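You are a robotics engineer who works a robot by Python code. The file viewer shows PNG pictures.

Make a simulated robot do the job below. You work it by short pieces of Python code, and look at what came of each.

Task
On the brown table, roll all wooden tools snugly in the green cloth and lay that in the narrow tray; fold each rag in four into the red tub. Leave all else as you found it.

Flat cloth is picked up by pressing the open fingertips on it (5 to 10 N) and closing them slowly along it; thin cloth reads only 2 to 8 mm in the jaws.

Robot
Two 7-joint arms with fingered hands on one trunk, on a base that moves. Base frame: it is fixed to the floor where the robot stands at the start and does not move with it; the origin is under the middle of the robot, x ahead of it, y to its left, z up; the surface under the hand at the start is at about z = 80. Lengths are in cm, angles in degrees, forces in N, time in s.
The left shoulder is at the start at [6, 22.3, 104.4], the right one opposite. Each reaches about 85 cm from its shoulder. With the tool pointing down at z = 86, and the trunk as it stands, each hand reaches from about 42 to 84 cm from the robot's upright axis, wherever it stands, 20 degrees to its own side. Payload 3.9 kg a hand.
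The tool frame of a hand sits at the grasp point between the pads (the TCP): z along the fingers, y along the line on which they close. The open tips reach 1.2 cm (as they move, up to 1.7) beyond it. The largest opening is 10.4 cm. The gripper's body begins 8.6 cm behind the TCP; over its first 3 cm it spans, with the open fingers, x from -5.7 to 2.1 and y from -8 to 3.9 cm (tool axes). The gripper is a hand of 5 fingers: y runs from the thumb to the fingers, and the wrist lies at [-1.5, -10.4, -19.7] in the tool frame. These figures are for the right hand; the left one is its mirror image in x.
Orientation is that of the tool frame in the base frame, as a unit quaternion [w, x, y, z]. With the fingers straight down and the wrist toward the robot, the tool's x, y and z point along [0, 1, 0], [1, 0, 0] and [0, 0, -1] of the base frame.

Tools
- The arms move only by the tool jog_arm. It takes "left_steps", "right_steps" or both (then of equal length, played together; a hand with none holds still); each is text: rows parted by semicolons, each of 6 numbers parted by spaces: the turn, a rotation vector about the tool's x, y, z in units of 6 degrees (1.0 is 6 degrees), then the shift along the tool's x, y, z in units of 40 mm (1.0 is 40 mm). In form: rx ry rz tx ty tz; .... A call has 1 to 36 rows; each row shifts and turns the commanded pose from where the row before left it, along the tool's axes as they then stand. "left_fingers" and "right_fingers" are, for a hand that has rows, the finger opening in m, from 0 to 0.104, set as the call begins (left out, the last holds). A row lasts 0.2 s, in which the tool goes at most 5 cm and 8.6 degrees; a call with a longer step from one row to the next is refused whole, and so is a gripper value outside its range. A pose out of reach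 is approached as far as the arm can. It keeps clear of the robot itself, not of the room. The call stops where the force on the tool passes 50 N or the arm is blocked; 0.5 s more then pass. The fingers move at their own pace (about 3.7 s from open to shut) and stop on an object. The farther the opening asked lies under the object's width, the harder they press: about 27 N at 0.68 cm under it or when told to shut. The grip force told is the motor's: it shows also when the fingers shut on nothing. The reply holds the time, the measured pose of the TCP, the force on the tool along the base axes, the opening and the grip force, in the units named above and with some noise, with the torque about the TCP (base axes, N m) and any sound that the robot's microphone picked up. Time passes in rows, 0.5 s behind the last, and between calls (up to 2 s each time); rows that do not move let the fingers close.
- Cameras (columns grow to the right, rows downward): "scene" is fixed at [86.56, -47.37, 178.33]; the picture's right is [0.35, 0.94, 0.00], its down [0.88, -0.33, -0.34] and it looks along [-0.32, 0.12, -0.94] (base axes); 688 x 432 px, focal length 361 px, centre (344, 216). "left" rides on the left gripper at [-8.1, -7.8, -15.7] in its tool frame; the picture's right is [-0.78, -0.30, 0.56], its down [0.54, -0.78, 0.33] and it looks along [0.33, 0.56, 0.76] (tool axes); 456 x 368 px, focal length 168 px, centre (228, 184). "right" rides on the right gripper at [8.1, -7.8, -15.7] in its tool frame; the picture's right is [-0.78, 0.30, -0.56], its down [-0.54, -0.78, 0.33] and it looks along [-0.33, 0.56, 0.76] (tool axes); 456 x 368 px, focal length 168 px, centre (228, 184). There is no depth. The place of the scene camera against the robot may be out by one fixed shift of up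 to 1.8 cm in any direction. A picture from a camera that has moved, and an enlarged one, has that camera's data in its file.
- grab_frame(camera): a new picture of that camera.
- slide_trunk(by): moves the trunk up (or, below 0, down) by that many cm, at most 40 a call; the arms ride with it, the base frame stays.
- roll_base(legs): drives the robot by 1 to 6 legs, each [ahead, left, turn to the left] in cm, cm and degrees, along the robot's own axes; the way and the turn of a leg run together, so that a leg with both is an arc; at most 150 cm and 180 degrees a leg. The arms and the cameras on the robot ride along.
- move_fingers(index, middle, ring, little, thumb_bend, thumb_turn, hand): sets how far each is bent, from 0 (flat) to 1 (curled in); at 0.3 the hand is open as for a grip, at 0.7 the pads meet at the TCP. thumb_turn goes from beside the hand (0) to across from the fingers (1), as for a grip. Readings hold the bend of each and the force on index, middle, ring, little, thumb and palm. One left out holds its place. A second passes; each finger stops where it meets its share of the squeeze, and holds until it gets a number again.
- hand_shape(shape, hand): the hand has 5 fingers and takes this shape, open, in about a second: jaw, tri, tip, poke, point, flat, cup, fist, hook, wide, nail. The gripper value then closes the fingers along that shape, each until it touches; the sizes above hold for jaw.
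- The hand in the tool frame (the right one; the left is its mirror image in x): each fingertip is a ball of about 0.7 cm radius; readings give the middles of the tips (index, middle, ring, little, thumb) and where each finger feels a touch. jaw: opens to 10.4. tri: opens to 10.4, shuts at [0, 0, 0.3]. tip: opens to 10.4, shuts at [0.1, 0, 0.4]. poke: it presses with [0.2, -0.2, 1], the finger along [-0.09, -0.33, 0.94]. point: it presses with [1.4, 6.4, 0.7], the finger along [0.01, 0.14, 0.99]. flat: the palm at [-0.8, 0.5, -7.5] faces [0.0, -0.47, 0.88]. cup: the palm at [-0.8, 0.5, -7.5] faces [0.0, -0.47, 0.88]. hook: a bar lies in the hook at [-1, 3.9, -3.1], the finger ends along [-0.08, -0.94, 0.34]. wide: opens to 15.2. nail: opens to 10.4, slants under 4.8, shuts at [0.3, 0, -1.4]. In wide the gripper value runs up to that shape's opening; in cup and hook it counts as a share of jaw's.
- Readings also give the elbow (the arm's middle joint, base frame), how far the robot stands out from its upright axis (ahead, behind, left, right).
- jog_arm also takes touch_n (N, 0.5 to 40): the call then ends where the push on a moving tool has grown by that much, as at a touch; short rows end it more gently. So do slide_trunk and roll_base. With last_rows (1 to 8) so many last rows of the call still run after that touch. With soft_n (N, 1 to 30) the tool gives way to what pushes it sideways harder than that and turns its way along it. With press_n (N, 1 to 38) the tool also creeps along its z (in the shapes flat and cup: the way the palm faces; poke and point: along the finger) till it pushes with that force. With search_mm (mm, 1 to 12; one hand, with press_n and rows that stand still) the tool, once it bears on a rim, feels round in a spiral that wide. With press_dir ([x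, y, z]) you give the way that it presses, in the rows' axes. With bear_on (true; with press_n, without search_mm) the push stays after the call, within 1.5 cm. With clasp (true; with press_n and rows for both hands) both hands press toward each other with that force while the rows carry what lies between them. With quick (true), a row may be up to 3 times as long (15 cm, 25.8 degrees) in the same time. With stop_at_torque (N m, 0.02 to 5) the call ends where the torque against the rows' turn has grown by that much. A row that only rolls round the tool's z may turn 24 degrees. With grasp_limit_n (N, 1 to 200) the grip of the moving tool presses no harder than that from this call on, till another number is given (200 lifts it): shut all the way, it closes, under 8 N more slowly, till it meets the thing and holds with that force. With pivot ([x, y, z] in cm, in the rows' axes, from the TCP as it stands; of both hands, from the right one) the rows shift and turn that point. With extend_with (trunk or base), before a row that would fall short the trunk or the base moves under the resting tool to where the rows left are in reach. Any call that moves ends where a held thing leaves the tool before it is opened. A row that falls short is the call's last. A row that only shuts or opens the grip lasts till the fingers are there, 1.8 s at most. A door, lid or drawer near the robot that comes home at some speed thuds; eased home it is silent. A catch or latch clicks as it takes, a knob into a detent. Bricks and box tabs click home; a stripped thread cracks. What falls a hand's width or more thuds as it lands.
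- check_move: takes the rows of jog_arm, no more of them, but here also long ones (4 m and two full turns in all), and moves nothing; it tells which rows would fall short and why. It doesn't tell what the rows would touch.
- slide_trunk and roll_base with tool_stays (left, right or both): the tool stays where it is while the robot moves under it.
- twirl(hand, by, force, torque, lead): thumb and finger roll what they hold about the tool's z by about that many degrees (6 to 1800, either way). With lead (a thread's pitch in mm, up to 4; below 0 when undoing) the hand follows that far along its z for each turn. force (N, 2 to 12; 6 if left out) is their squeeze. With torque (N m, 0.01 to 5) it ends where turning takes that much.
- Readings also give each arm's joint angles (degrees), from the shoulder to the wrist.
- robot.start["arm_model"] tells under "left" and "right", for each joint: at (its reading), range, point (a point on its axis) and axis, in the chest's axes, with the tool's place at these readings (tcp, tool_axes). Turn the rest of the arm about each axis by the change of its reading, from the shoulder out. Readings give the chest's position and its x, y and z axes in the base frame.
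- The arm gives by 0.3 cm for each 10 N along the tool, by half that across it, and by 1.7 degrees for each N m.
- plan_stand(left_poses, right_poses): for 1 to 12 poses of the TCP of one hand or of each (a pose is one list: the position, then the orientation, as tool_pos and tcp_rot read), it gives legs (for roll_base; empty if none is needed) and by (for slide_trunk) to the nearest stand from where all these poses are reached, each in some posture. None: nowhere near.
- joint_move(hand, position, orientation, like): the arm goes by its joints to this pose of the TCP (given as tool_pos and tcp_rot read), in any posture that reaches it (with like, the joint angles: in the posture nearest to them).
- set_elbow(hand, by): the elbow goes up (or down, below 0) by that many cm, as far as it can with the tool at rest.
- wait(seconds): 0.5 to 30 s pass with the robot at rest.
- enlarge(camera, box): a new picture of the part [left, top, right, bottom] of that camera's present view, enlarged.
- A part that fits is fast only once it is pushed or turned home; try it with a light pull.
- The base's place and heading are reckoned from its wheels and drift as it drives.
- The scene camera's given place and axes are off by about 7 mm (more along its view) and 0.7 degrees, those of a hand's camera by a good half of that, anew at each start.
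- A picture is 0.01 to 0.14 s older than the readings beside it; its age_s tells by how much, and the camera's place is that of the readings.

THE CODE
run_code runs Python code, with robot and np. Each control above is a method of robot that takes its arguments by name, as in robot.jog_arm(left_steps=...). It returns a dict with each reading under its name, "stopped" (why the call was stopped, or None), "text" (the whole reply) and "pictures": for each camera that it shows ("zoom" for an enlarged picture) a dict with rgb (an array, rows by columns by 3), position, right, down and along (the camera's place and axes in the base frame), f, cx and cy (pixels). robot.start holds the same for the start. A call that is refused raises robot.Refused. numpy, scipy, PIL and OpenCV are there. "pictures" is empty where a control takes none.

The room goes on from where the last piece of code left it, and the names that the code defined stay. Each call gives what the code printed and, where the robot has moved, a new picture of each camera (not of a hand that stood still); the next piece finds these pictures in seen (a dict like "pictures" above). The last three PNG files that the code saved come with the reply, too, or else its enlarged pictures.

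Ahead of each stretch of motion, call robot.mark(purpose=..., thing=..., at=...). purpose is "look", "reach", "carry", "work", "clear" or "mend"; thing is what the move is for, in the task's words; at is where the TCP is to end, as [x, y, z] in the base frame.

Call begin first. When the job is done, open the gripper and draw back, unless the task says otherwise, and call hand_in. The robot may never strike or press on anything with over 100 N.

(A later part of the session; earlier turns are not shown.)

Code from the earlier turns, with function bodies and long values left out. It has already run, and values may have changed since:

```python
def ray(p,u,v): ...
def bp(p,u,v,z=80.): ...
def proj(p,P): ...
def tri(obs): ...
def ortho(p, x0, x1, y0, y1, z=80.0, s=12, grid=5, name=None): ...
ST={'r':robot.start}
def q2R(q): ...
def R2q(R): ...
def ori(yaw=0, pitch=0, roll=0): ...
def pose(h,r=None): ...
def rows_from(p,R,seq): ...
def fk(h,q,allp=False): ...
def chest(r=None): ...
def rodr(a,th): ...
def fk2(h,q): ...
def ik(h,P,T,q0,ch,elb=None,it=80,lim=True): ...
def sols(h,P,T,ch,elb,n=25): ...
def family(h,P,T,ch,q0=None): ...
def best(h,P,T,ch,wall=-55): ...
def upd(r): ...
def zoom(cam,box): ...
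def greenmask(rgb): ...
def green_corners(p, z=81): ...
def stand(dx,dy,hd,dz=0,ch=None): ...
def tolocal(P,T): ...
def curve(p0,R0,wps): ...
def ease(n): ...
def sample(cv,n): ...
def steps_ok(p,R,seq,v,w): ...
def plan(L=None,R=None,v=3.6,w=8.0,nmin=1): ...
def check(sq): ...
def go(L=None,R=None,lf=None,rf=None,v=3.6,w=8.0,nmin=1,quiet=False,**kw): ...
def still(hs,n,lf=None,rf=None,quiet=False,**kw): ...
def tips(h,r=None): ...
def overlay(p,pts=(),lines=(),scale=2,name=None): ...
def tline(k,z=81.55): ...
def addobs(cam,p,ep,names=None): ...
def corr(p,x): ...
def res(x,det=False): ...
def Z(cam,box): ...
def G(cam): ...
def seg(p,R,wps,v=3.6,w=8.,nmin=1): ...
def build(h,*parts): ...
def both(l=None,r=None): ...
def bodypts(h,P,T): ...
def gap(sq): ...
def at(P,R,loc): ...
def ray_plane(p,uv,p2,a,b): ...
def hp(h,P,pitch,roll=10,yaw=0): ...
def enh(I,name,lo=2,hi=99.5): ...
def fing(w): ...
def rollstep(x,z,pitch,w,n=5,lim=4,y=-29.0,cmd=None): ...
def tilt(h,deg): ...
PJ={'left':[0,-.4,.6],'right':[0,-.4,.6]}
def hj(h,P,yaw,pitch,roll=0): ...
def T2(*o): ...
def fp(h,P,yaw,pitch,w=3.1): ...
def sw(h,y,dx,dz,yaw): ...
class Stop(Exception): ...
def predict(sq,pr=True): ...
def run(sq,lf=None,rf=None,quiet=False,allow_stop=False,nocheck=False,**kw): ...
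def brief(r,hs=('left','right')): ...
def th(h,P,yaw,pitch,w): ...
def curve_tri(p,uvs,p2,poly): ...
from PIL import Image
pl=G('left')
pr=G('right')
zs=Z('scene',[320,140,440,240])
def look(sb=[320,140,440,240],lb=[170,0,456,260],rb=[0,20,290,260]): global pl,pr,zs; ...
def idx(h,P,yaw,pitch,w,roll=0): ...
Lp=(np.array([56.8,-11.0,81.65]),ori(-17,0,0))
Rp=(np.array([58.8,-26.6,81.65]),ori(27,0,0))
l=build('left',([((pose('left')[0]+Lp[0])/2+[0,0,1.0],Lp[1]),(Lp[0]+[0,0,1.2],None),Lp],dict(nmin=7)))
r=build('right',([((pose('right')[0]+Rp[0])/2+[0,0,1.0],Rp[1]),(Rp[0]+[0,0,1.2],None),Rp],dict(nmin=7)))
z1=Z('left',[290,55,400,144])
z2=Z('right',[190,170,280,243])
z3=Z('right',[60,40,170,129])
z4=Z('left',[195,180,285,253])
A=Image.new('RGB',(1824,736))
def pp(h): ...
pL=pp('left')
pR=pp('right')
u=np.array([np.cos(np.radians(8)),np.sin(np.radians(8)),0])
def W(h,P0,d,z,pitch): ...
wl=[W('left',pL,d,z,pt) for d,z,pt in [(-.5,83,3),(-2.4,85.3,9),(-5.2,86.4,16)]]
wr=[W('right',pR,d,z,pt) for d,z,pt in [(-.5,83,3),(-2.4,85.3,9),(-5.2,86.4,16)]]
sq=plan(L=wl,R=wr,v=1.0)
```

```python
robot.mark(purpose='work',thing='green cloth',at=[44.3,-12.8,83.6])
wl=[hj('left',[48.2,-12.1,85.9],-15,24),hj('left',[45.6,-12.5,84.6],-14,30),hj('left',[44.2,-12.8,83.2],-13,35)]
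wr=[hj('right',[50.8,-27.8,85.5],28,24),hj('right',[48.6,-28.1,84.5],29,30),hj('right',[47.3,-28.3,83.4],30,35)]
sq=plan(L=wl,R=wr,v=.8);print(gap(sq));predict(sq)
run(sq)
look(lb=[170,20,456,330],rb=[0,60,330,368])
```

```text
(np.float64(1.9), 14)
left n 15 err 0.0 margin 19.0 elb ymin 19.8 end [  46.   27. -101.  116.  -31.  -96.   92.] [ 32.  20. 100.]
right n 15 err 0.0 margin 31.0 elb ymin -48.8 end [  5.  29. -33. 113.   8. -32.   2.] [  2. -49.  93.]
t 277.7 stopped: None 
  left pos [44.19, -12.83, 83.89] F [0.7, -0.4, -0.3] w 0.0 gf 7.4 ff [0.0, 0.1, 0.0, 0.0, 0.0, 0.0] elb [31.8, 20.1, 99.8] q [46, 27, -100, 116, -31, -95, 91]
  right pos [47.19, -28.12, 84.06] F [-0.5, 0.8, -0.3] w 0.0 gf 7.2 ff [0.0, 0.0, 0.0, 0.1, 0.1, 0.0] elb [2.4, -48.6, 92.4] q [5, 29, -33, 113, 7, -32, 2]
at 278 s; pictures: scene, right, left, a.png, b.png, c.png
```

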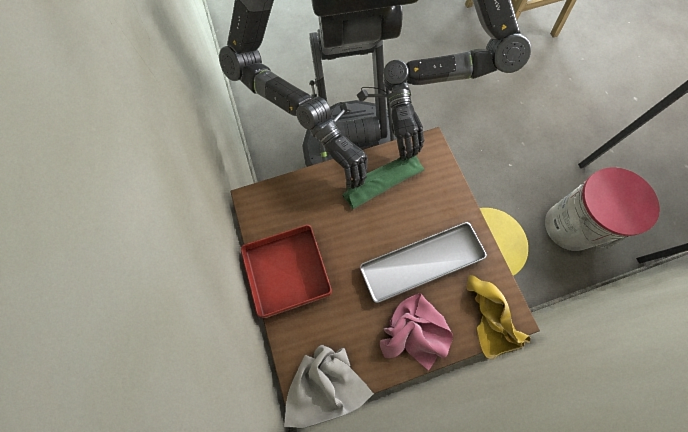

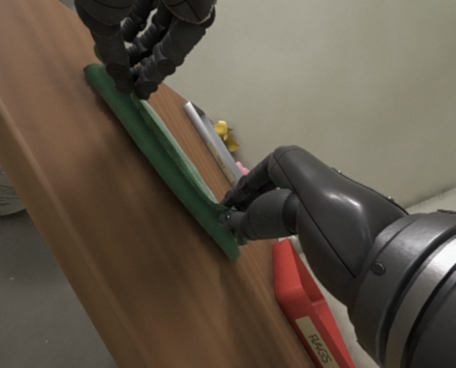

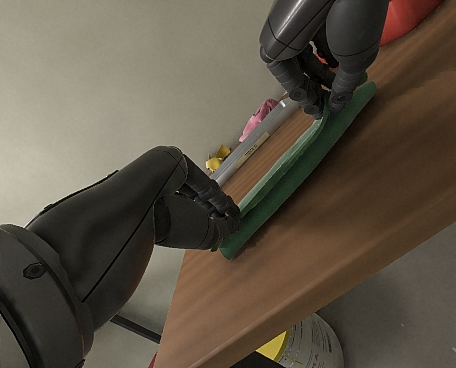

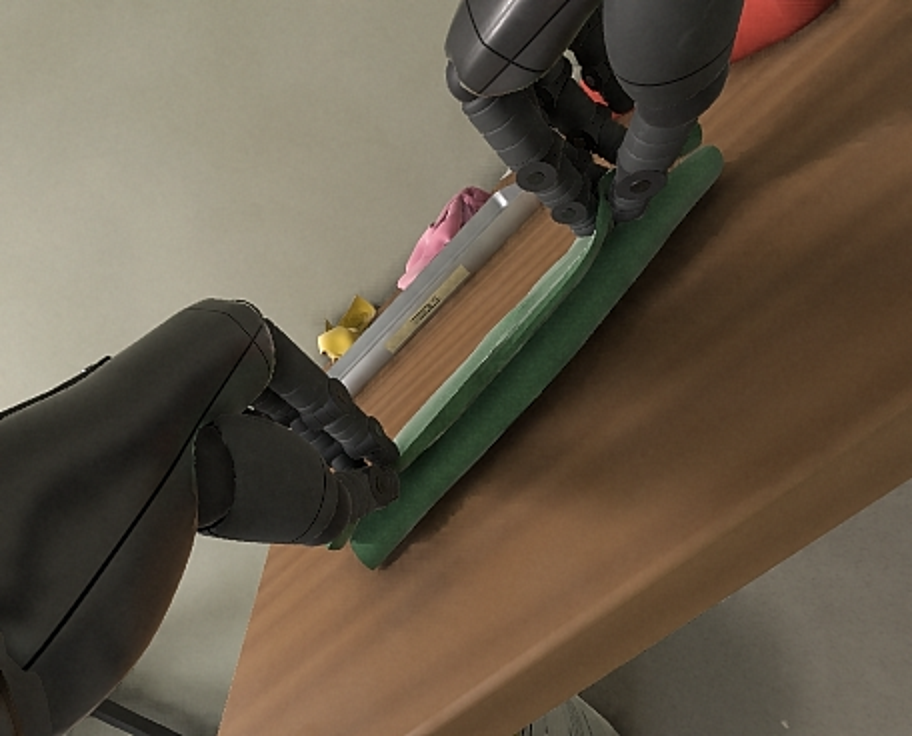

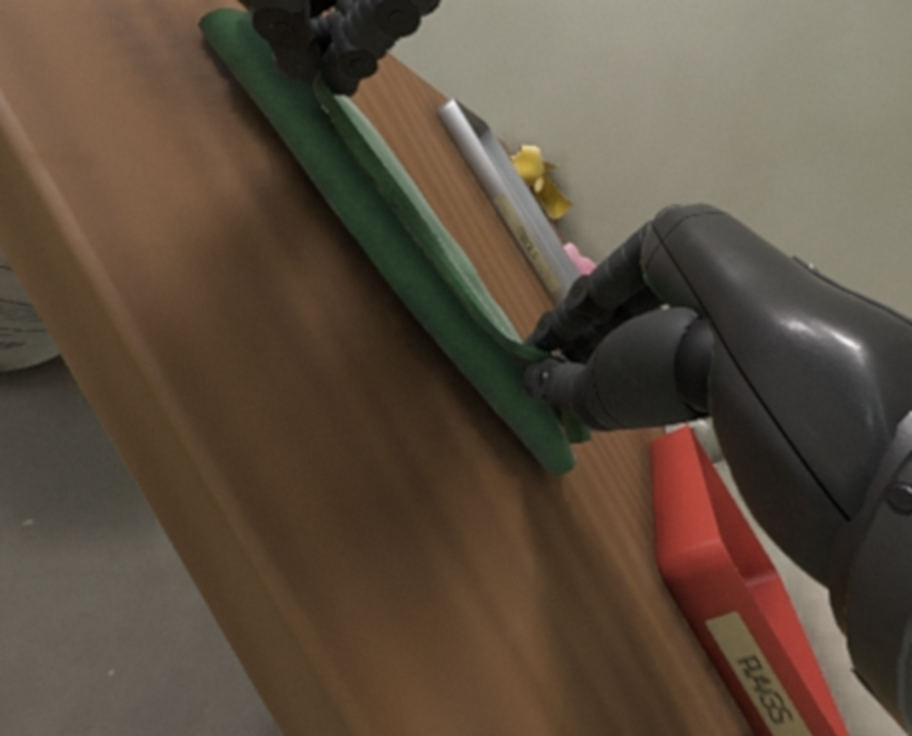

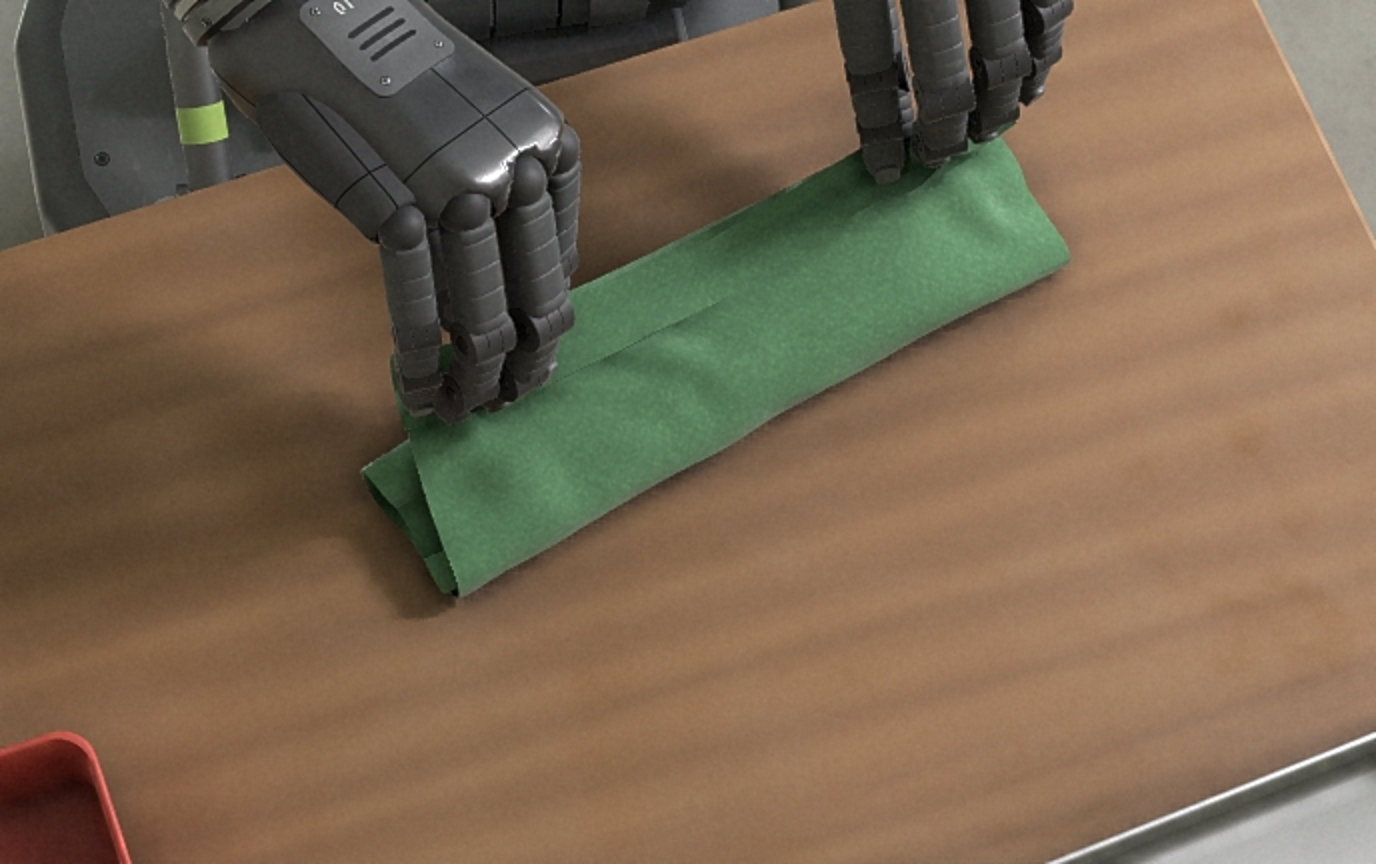

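```python
I,_=ortho(zs,38,58,-37,-5,z=81.8,s=36,grid=2,name='a.png')
print('rear L cam',[bp(pl,u/2,v/2,80.5).round(1) for u,v in [(378,568),(440,497),(520,410),(620,300),(722,172)]])
print('rear R cam',[bp(pr,u/2,v/2,80.5).round(1) for u,v in [(203,35),(290,148),(380,270),(470,380),(555,472)]])
print('rear corner R',T2((pl,722,165),(zs,362,472)),T2((pr,560,470),(zs,362,472)))
print('fold',curve_tri(pl,[(430,432),(470,385),(520,325),(570,272)],zs,[(862,150),(790,188),(680,238),(572,290)]))
print('free edge',curve_tri(pl,[(420,412),(460,365),(510,312),(560,258)],zs,[(930,185),(860,215),(720,300),(640,338),(555,380)]))
print('front',[bp(zs,u/2,v/2,81.3).round(1) for u,v in [(1069,258),(930,335),(780,415),(620,505),(460,598)]])
z6=Z('scene',[345,182,375,212]);overlay(z6,name='b.png')
print(tips('left').round(1),tips('right').round(1))
```

```text
rear L cam [array([43. , -9.4, 80.5]), array([ 43.9, -13.7,  80.5]), array([ 44.9, -19.2,  80.5]), array([ 46.2, -25.9,  80.5]), array([ 48.6, -33.8,  80.5])]
rear R cam [array([43.1, -9.5, 80.5]), array([ 44.1, -14.5,  80.5]), array([ 45. , -20.6,  80.5]), array([ 46.7, -27. ,  80.5]), array([ 49.3, -34. ,  80.5])]
rear corner R ([47.93, -33.54, 81.09], [0.06, 0.06]) ([48.05, -33.57, 81.41], [0.07, 0.07])
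fold [([43.83, -15.76, 83.36], np.float64(0.8)), ([44.26, -18.4, 83.48], np.float64(0.6)), ([44.71, -21.67, 83.7], np.float64(0.0)), ([45.12, -24.64, 83.7], np.float64(0.4))]
free edge [([46.0, -15.76, 83.44], np.float64(1.0)), ([46.69, -18.7, 83.48], np.float64(0.2)), ([47.28, -22.18, 83.42], np.float64(0.8)), ([47.76, -25.61, 83.44], np.float64(0.4))]
front [array([48.9, -8.1, 81.3]), array([ 49.9, -13.8,  81.3]), array([ 50.9, -19.7,  81.3]), array([ 52.1, -26. ,  81.3]), array([ 53.3, -32.1,  81.3])]
[[ 44.5 -13.5  83.7]
 [ 44.7 -11.8  83.7]
 [ 44.7 -10.1  84.2]
 [ 44.5  -8.7  85.5]
 [ 43.6 -12.6  83.1]] [[ 47.5 -27.3  83.6]
 [ 48.1 -28.9  84.1]
 [ 48.3 -30.6  84.9]
 [ 48.4 -31.6  86.3]
 [ 46.9 -28.6  83.4]]
at 278 s; pictures: a.png, b.png
```

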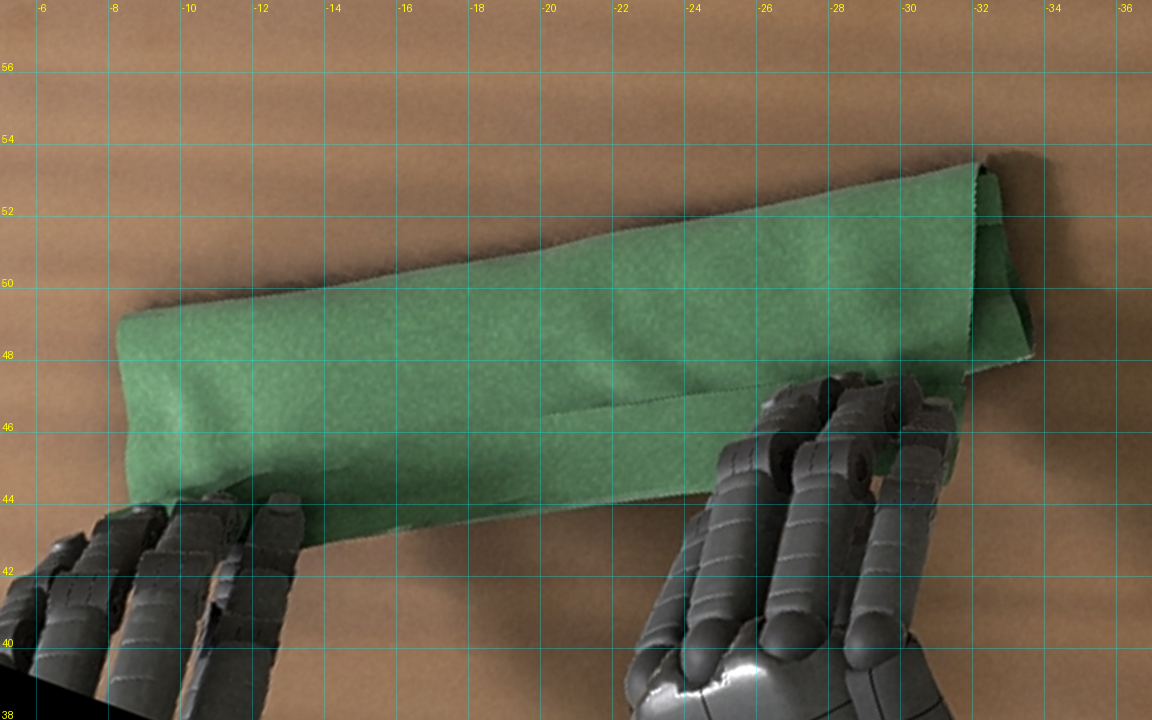

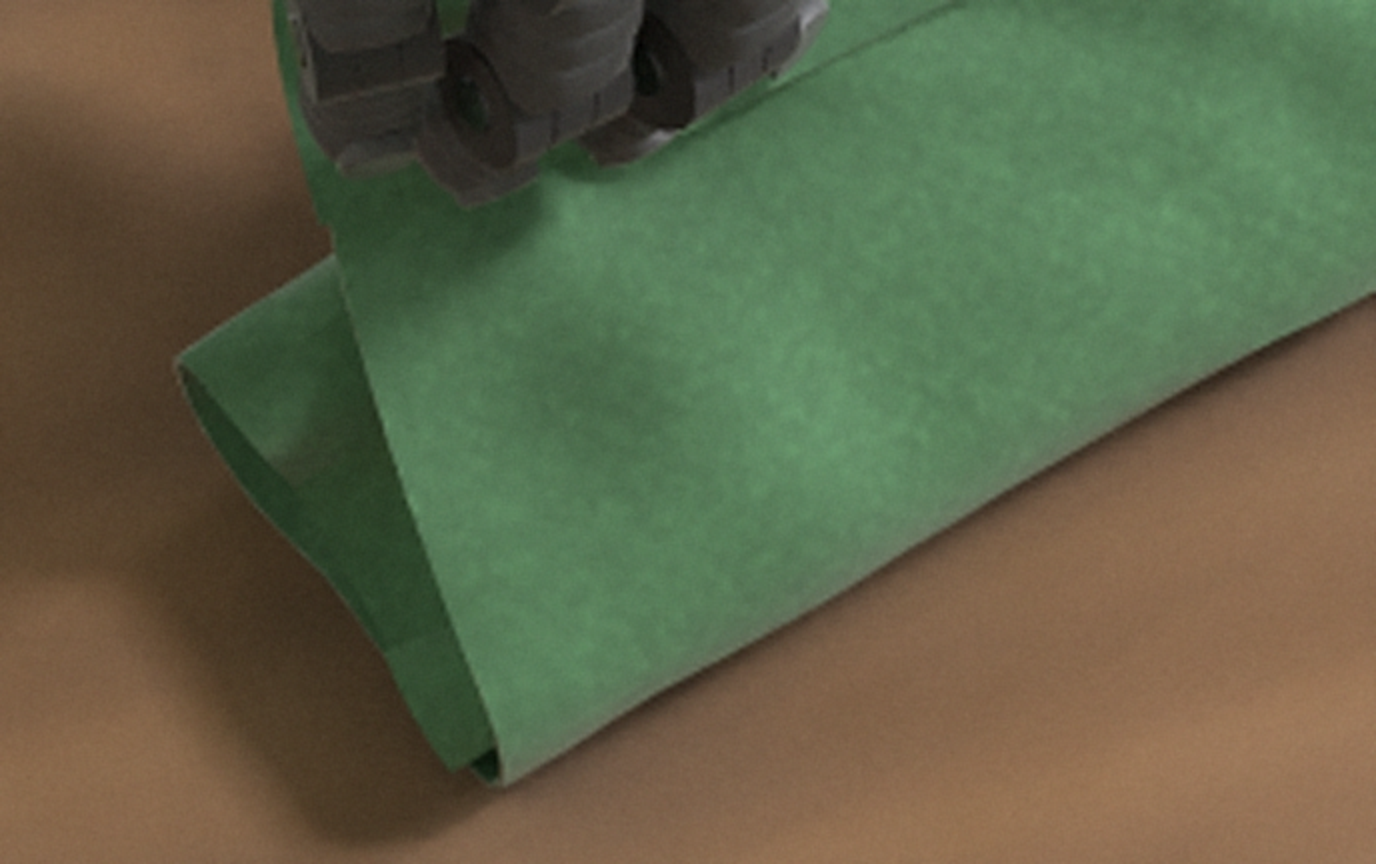

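```python
robot.mark(purpose='work',thing='green cloth',at=[43.1,-12.9,82.6])
sq=plan(L=[hj('left',[43.5,-12.9,82.7],-13,35),hj('left',[43.1,-12.95,81.9],-13,35)],R=[hj('right',[46.5,-28.35,82.9],30,35),hj('right',[46.0,-28.4,82.1],30,35)],v=.5)
run(sq)
zs0=Z('scene',[320,140,440,240]);I0,_=ortho(zs0,38,58,-37,-5,z=81.8,s=28,grid=2)
still(['left','right'],6,lf=3.2,rf=3.2)
look(lb=[170,20,456,330],rb=[0,20,330,330])
I1,_=ortho(zs,38,58,-37,-5,z=81.8,s=28,grid=2)
A=Image.new('RGB',(I1.width*2,I1.height));A.paste(I0,(0,0));A.paste(I1,(I1.width,0));A.save('c.png')
print(tips('left').round(1),tips('right').round(1))
```

```text
t 279.8 stopped: None 
  left pos [43.07, -13.06, 82.64] F [0.8, -0.3, 0.3] w 0.0 gf 7.6 ff [0.0, 0.0, 0.0, 0.0, 0.0, 0.1] elb [31.4, 19.4, 98.9] q [44, 26, -102, 114, -33, -96, 93]
  right pos [45.97, -28.15, 82.88] F [-1.2, 0.4, 0.0] w 0.0 gf 7.3 ff [0.1, 0.0, 0.0, 0.0, 0.0, 0.1] elb [1.0, -48.5, 92.2] q [2, 29, -32, 114, 6, -30, 2]
t 282.1 stopped: None 
  left pos [43.07, -13.06, 82.65] F [0.6, -0.2, 0.3] w 3.1 gf 0.0 ff [0.0, 0.0, 0.0, 0.0, 0.0, 0.1] elb [31.4, 19.4, 99.0] q [44, 26, -102, 114, -33, -96, 93]
  right pos [45.97, -28.15, 82.86] F [-1.2, 0.3, -0.5] w 3.21 gf 0.0 ff [0.0, 0.0, 0.0, 0.1, 0.0, 0.0] elb [1.0, -48.5, 92.2] q [2, 29, -32, 114, 6, -30, 2]
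[[ 45.  -14.2  83.5]
 [ 45.2 -12.5  83.8]
 [ 45.4 -10.8  84.3]
 [ 45.2  -9.5  85.6]
 [ 41.3 -12.5  81. ]] [[ 47.6 -26.5  83.5]
 [ 48.2 -28.   84. ]
 [ 48.8 -29.3  84.9]
 [ 48.9 -30.6  86.3]
 [ 44.4 -29.3  81.4]]
at 282 s; pictures: scene, right, left, a.png, b.png, c.png
```

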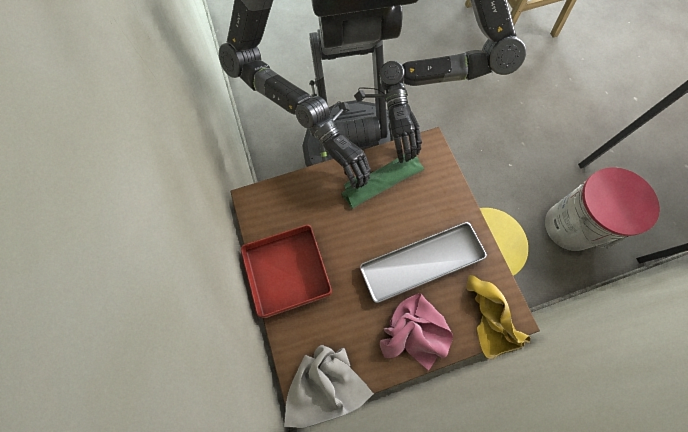

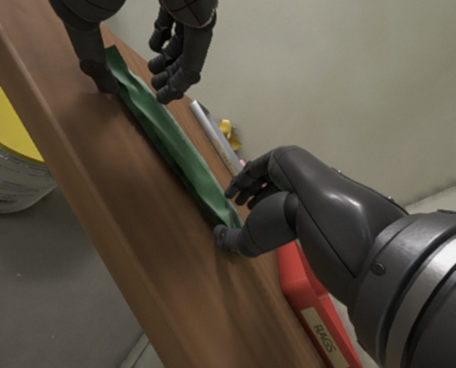

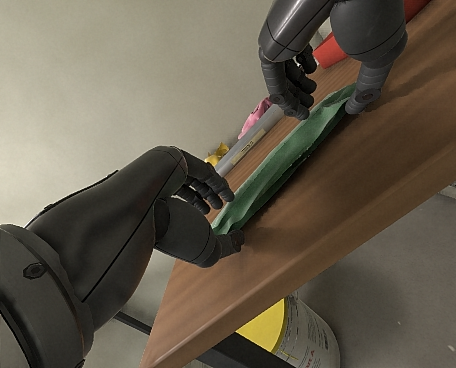

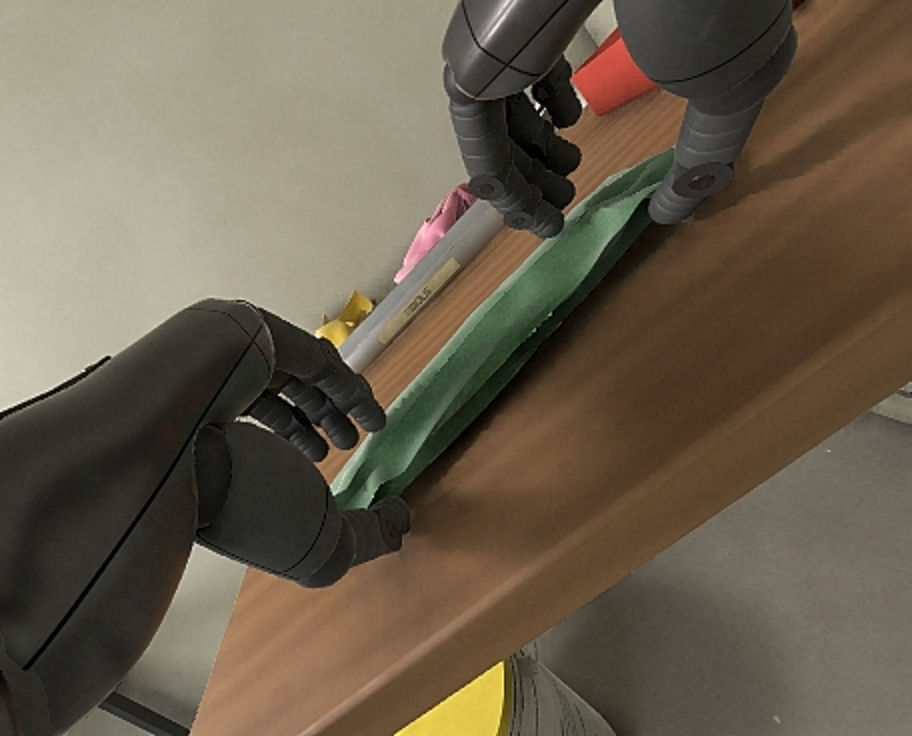

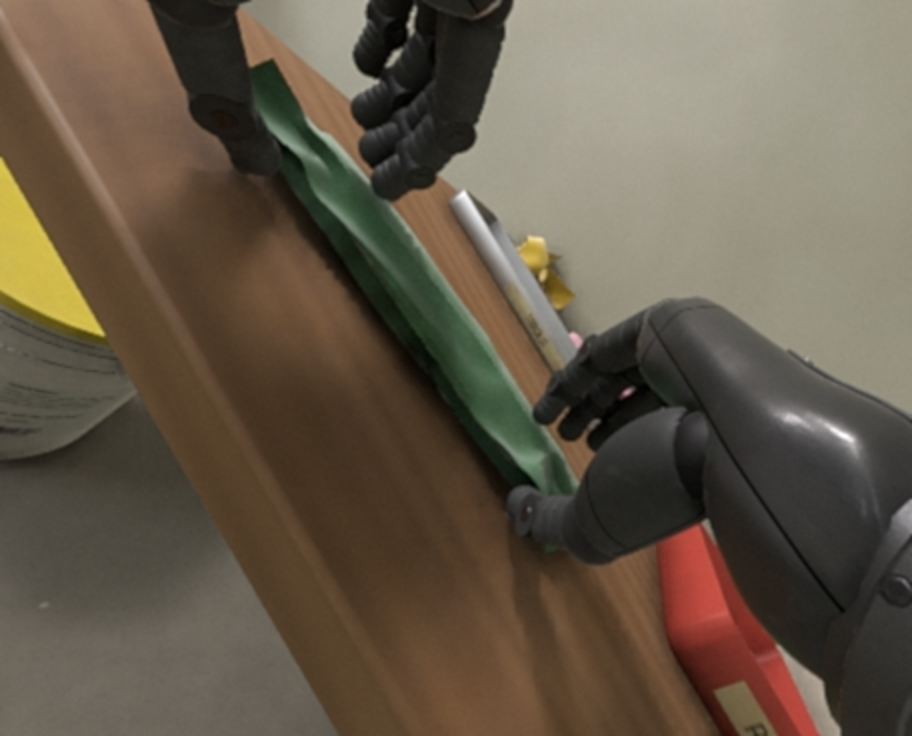

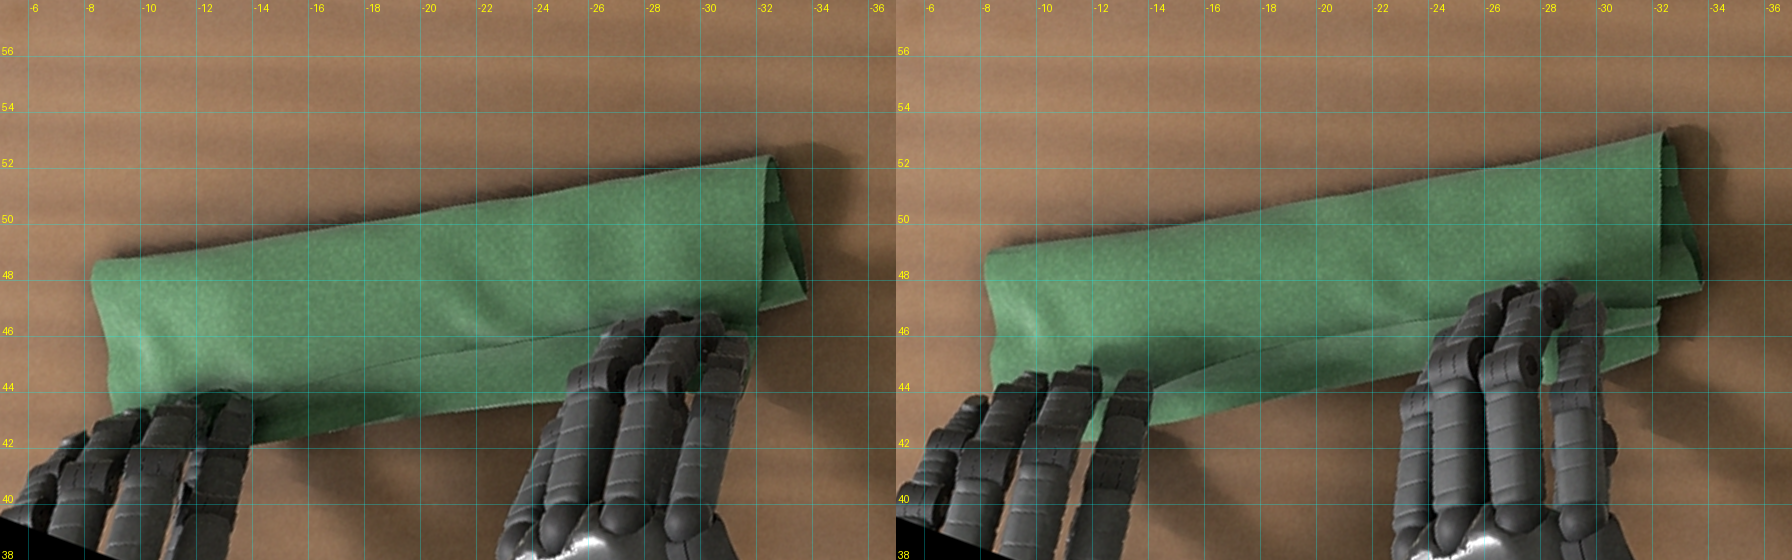

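```python
z1=Z('left',[270,65,380,154]); z2=Z('right',[180,150,280,231]); z3=Z('right',[95,35,205,124]); z4=Z('left',[195,165,295,246])
A=Image.new('RGB',(1824,736));A.paste(overlay(z1),(0,0));A.paste(overlay(z2),(912,0));A.save('a.png')
A=Image.new('RGB',(1824,736));A.paste(overlay(z4),(0,0));A.paste(overlay(z3),(912,0));A.save('b.png')
z5=Z('scene',[345,148,425,205]);overlay(z5,name='c.png')
print(z1['position'],z2['position'])
```

```text
[ 27.01307538 -19.09633649  89.72608676] [ 27.99602022 -25.28664506  89.32445036]
at 282 s; pictures: a.png, b.png, c.png
```

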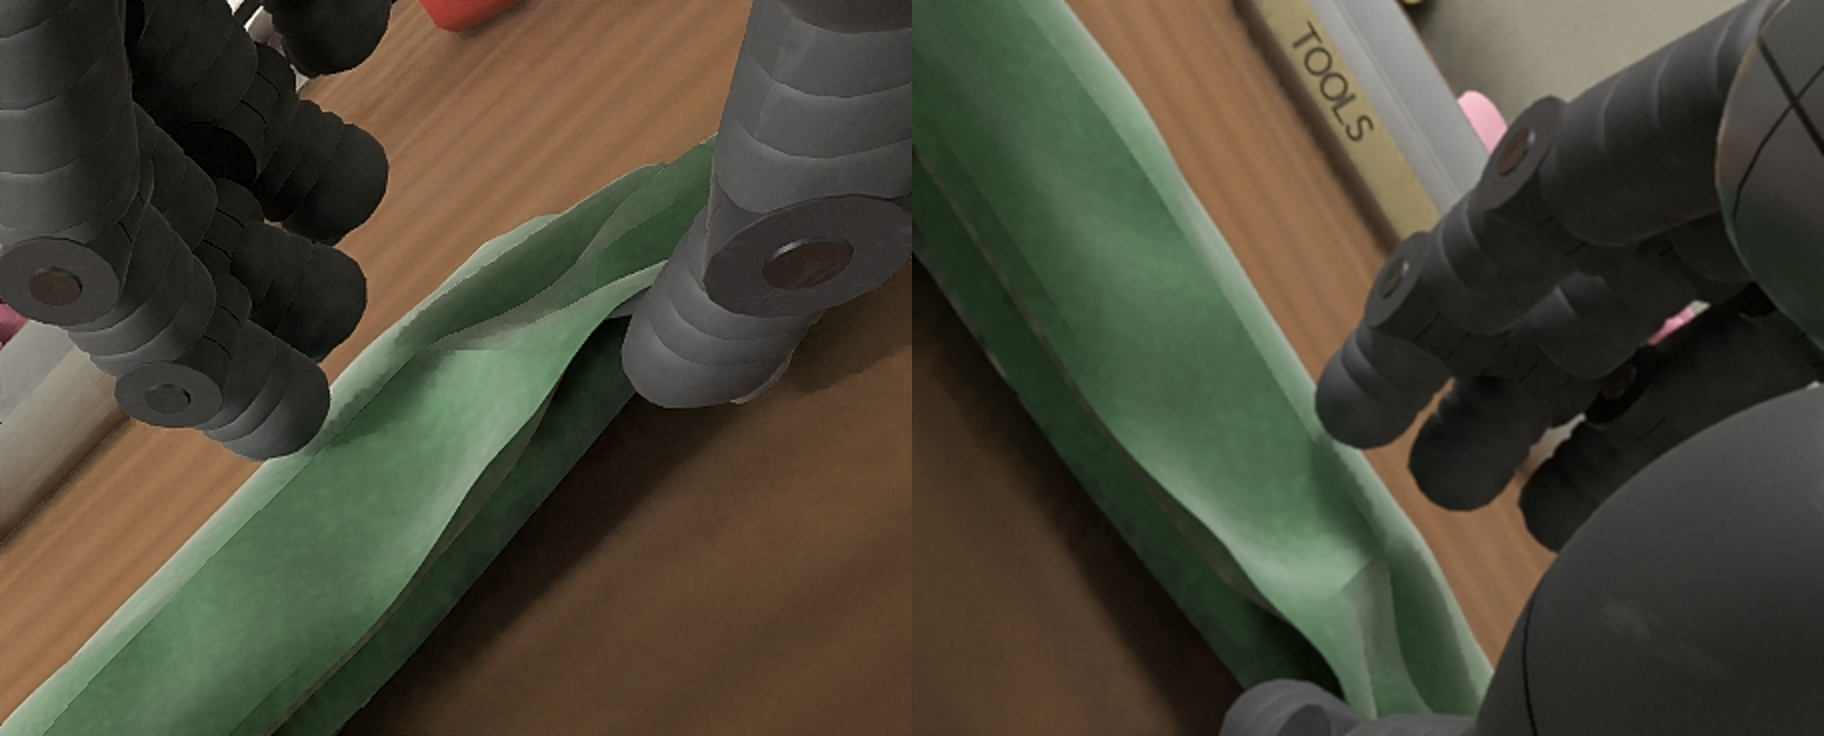

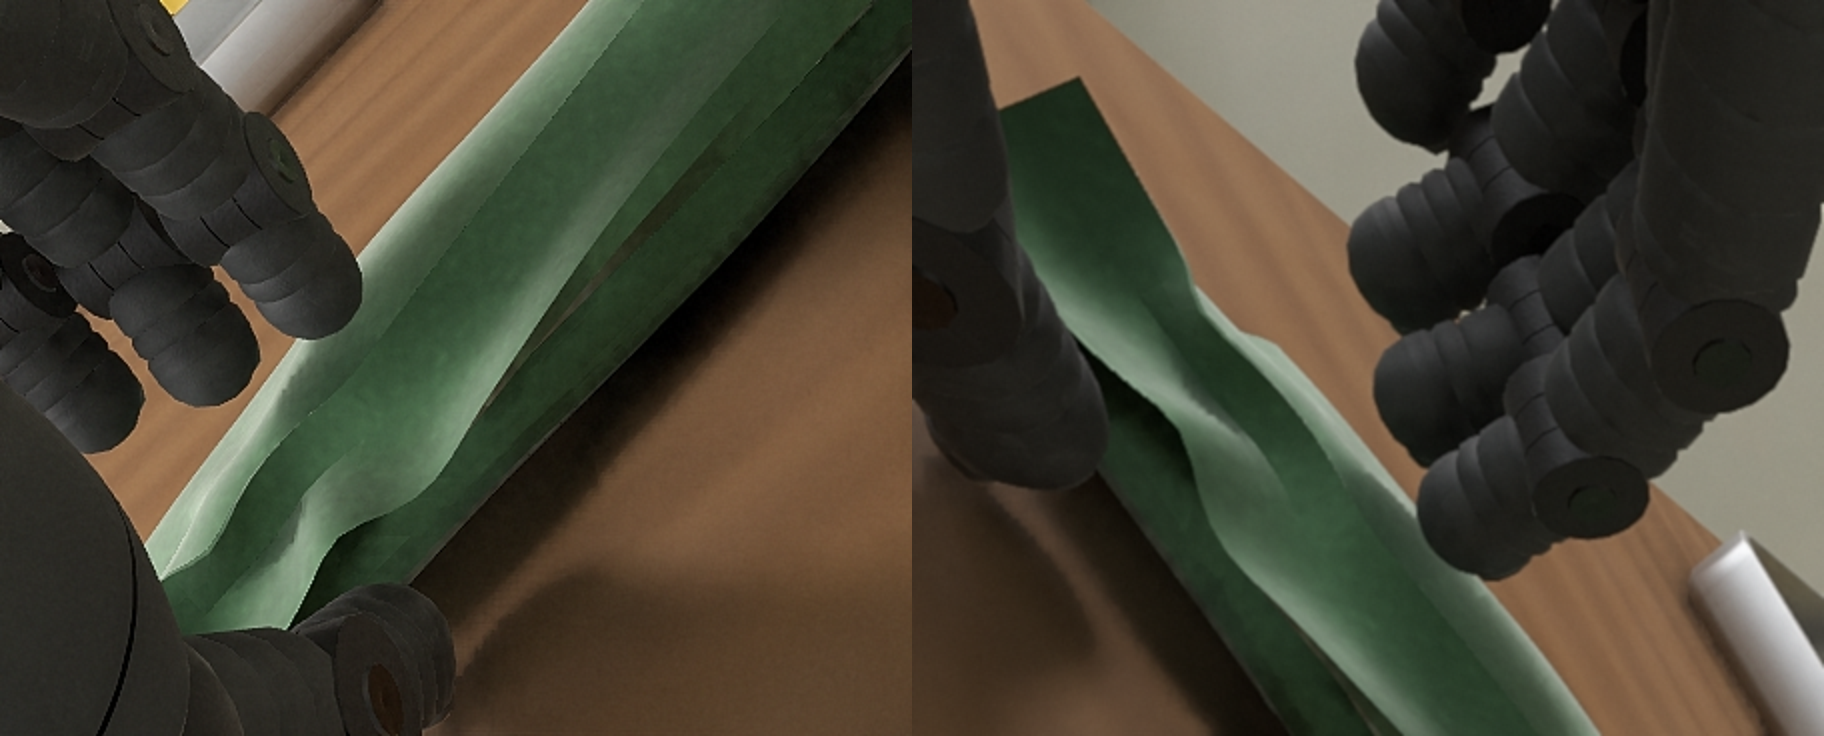

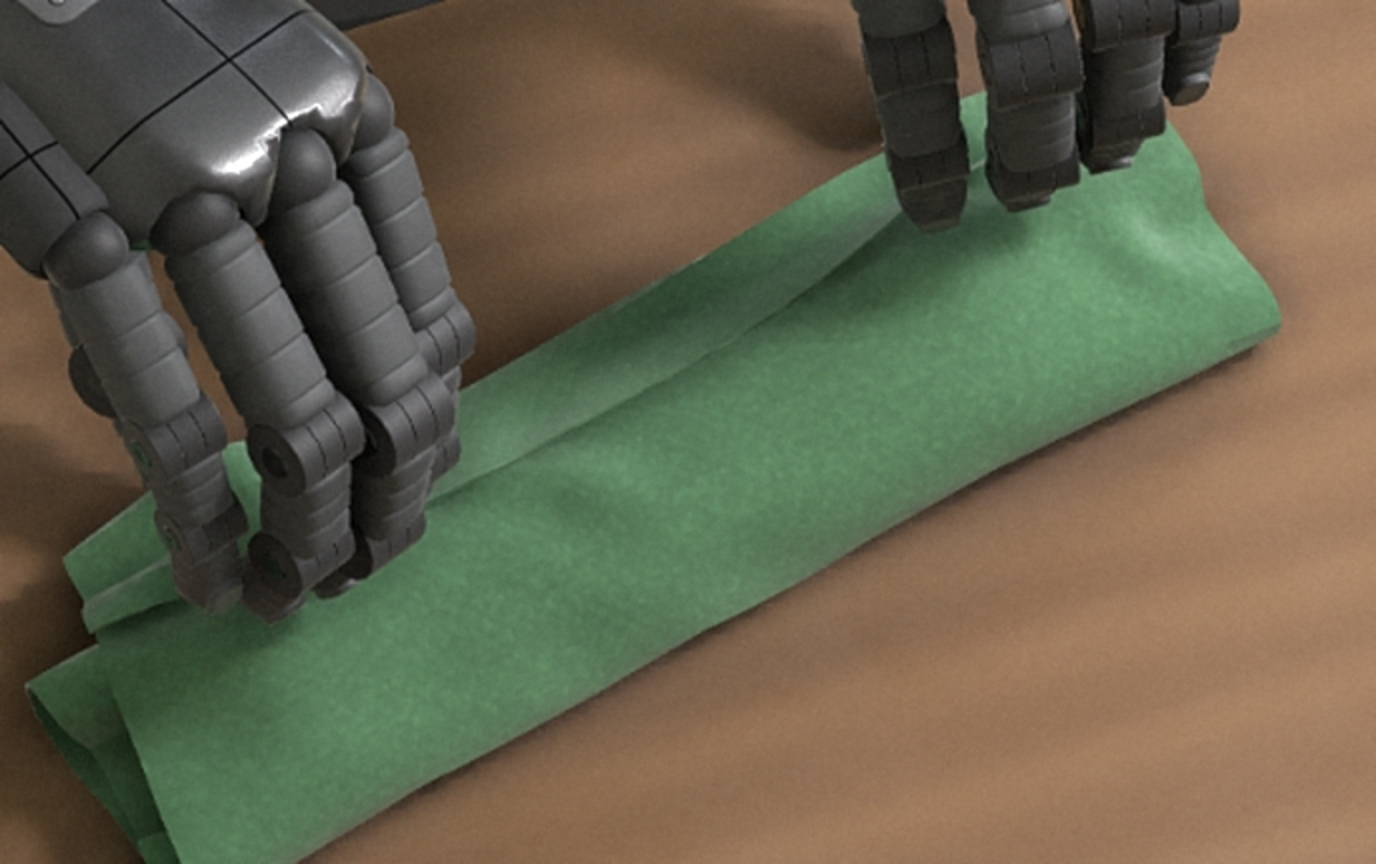

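```python
def rayx(p,u,v,xs):
    o,d=ray(p,u/2,v/2);return [(o+d*(x-o[0])/d[0]).round(1).tolist() for x in xs]
o=912
print('top sil L',rayx(z4,300,340,[45,46,47]),rayx(z4,450,160,[46,47,48]))
print('top sil mid',rayx(z1,100,620,[47,48,49]),rayx(z2,1130-o,85,[47,48,49]))
print('top sil R',rayx(z1,390,330,[48,49,50]),rayx(z1,520,222,[48,49,50]))
sc=[(905,210),(820,280),(740,337),(600,415),(435,498)]
print('free edge L',curve_tri(z4,[(345,380),(430,270),(540,125),(640,0)],z5,sc))
print('free edge M',curve_tri(z1,[(45,730),(150,620),(300,470)],z5,sc))
sf=[(985,92),(885,155),(780,212),(700,260),(560,335),(462,390)]
print('fold',curve_tri(z4,[(420,492),(490,400),(570,280),(700,160)],z5,sf))
print('lip L',rayx(z4,215,545,[43,43.5,44]),rayx(z4,290,435,[43,43.5,44]))
print('lip R',rayx(z1,560,215,[46.5,47,47.5]),rayx(z1,440,300,[46.5,47,47.5]))
```

```text
top sil L [[45.0, -13.5, 83.2], [46.0, -13.1, 82.9], [47.0, -12.8, 82.5]] [[46.0, -16.4, 83.2], [47.0, -16.2, 82.9], [48.0, -16.1, 82.5]]
top sil mid [[47.0, -23.0, 83.4], [48.0, -23.2, 83.1], [49.0, -23.4, 82.8]] [[47.0, -21.5, 83.4], [48.0, -21.3, 83.0], [49.0, -21.1, 82.7]]
top sil R [[48.0, -28.6, 83.1], [49.0, -29.0, 82.8], [50.0, -29.5, 82.5]] [[48.0, -30.7, 82.9], [49.0, -31.2, 82.6], [50.0, -31.8, 82.3]]
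free edge L [([44.26, -13.68, 82.68], np.float64(39.5)), ([44.88, -15.34, 82.72], np.float64(1.3)), ([45.7, -17.56, 82.8], np.float64(1.5)), ([46.2, -19.58, 82.9], np.float64(1.3))]
free edge M [([46.59, -21.36, 82.94], np.float64(1.2)), ([46.9, -23.45, 82.92], np.float64(0.5)), ([46.91, -26.17, 82.96], np.float64(46.1))]
fold [([42.72, -13.71, 81.62], np.float64(1.0)), ([43.01, -15.05, 81.74], np.float64(0.8)), ([43.42, -16.68, 81.98], np.float64(0.5)), ([43.79, -18.72, 81.8], np.float64(0.5))]
lip L [[43.0, -11.4, 82.8], [43.5, -11.2, 82.6], [44.0, -10.9, 82.4]] [[43.0, -13.1, 83.2], [43.5, -12.9, 83.0], [44.0, -12.7, 82.8]]
lip R [[46.5, -30.3, 83.1], [47.0, -30.6, 83.0], [47.5, -30.8, 82.8]] [[46.5, -28.6, 83.4], [47.0, -28.8, 83.3], [47.5, -29.1, 83.1]]
at 282 s; pictures: none, as the robot has not moved
```

```python
robot.mark(purpose='work',thing='green cloth',at=[38.5,-13.3,81.5])
wl=[idx('left',[45.2,-13.3,83.5],-8,12,3.1),idx('left',[45.0,-13.0,83.1],-6,3,3.1),idx('left',[43.8,-13.2,82.75],-6,0,3.1),idx('left',[42.6,-13.4,82.05],-6,-3,3.1),idx('left',[41.4,-13.6,81.25],-6,-4,3.1),idx('left',[40.0,-13.8,81.0],-6,-4,3.1)]
wr=[idx('right',[48.2,-27.7,83.7],26,12,3.2),idx('right',[48.3,-28.1,83.25],24,3,3.2),idx('right',[47.0,-28.3,82.95],24,0,3.2),idx('right',[45.8,-28.5,82.15],24,-3,3.2),idx('right',[44.6,-28.7,81.25],24,-4,3.2),idx('right',[43.1,-28.9,81.0],24,-4,3.2)]
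l=build('left',(wl[:2],dict(nmin=6)),(wl[2:],dict(nmin=12)));r=build('right',(wr[:2],dict(nmin=6)),(wr[2:],dict(nmin=12)))
sq=both(l,r);print(len(l),len(r),gap(sq));predict(sq)
run(sq)
look(lb=[150,0,456,300],rb=[20,0,330,300])
```

```text
18 18 (np.float64(1.2), 17)
left n 18 err 0.0 margin 18.0 elb ymin 19.6 end [ 45.  26. -83. 120.  14. -97.  88.] [ 32.  20. 100.]
right n 18 err 0.0 margin 30.0 elb ymin -51.9 end [ 21.  33. -38. 114.  33. -73.  12.] [  9. -52.  96.]
t 286.8 stopped: None 
  left pos [37.93, -12.88, 81.62] F [0.4, 0.3, 0.3] w 3.13 gf 0.0 ff [0.1, 0.1, 0.0, 0.1, 0.0, 0.0] elb [32.3, 19.7, 100.2] q [46, 27, -84, 120, 14, -97, 89]
  right pos [41.3, -30.34, 81.58] F [-0.7, -0.2, -0.6] w 3.35 gf 0.1 ff [0.1, 0.1, 0.0, 0.0, 0.0, 0.0] elb [9.0, -51.7, 95.4] q [20, 33, -38, 114, 32, -73, 12]
at 287 s; pictures: scene, right, left, a.png, b.png, c.png
```

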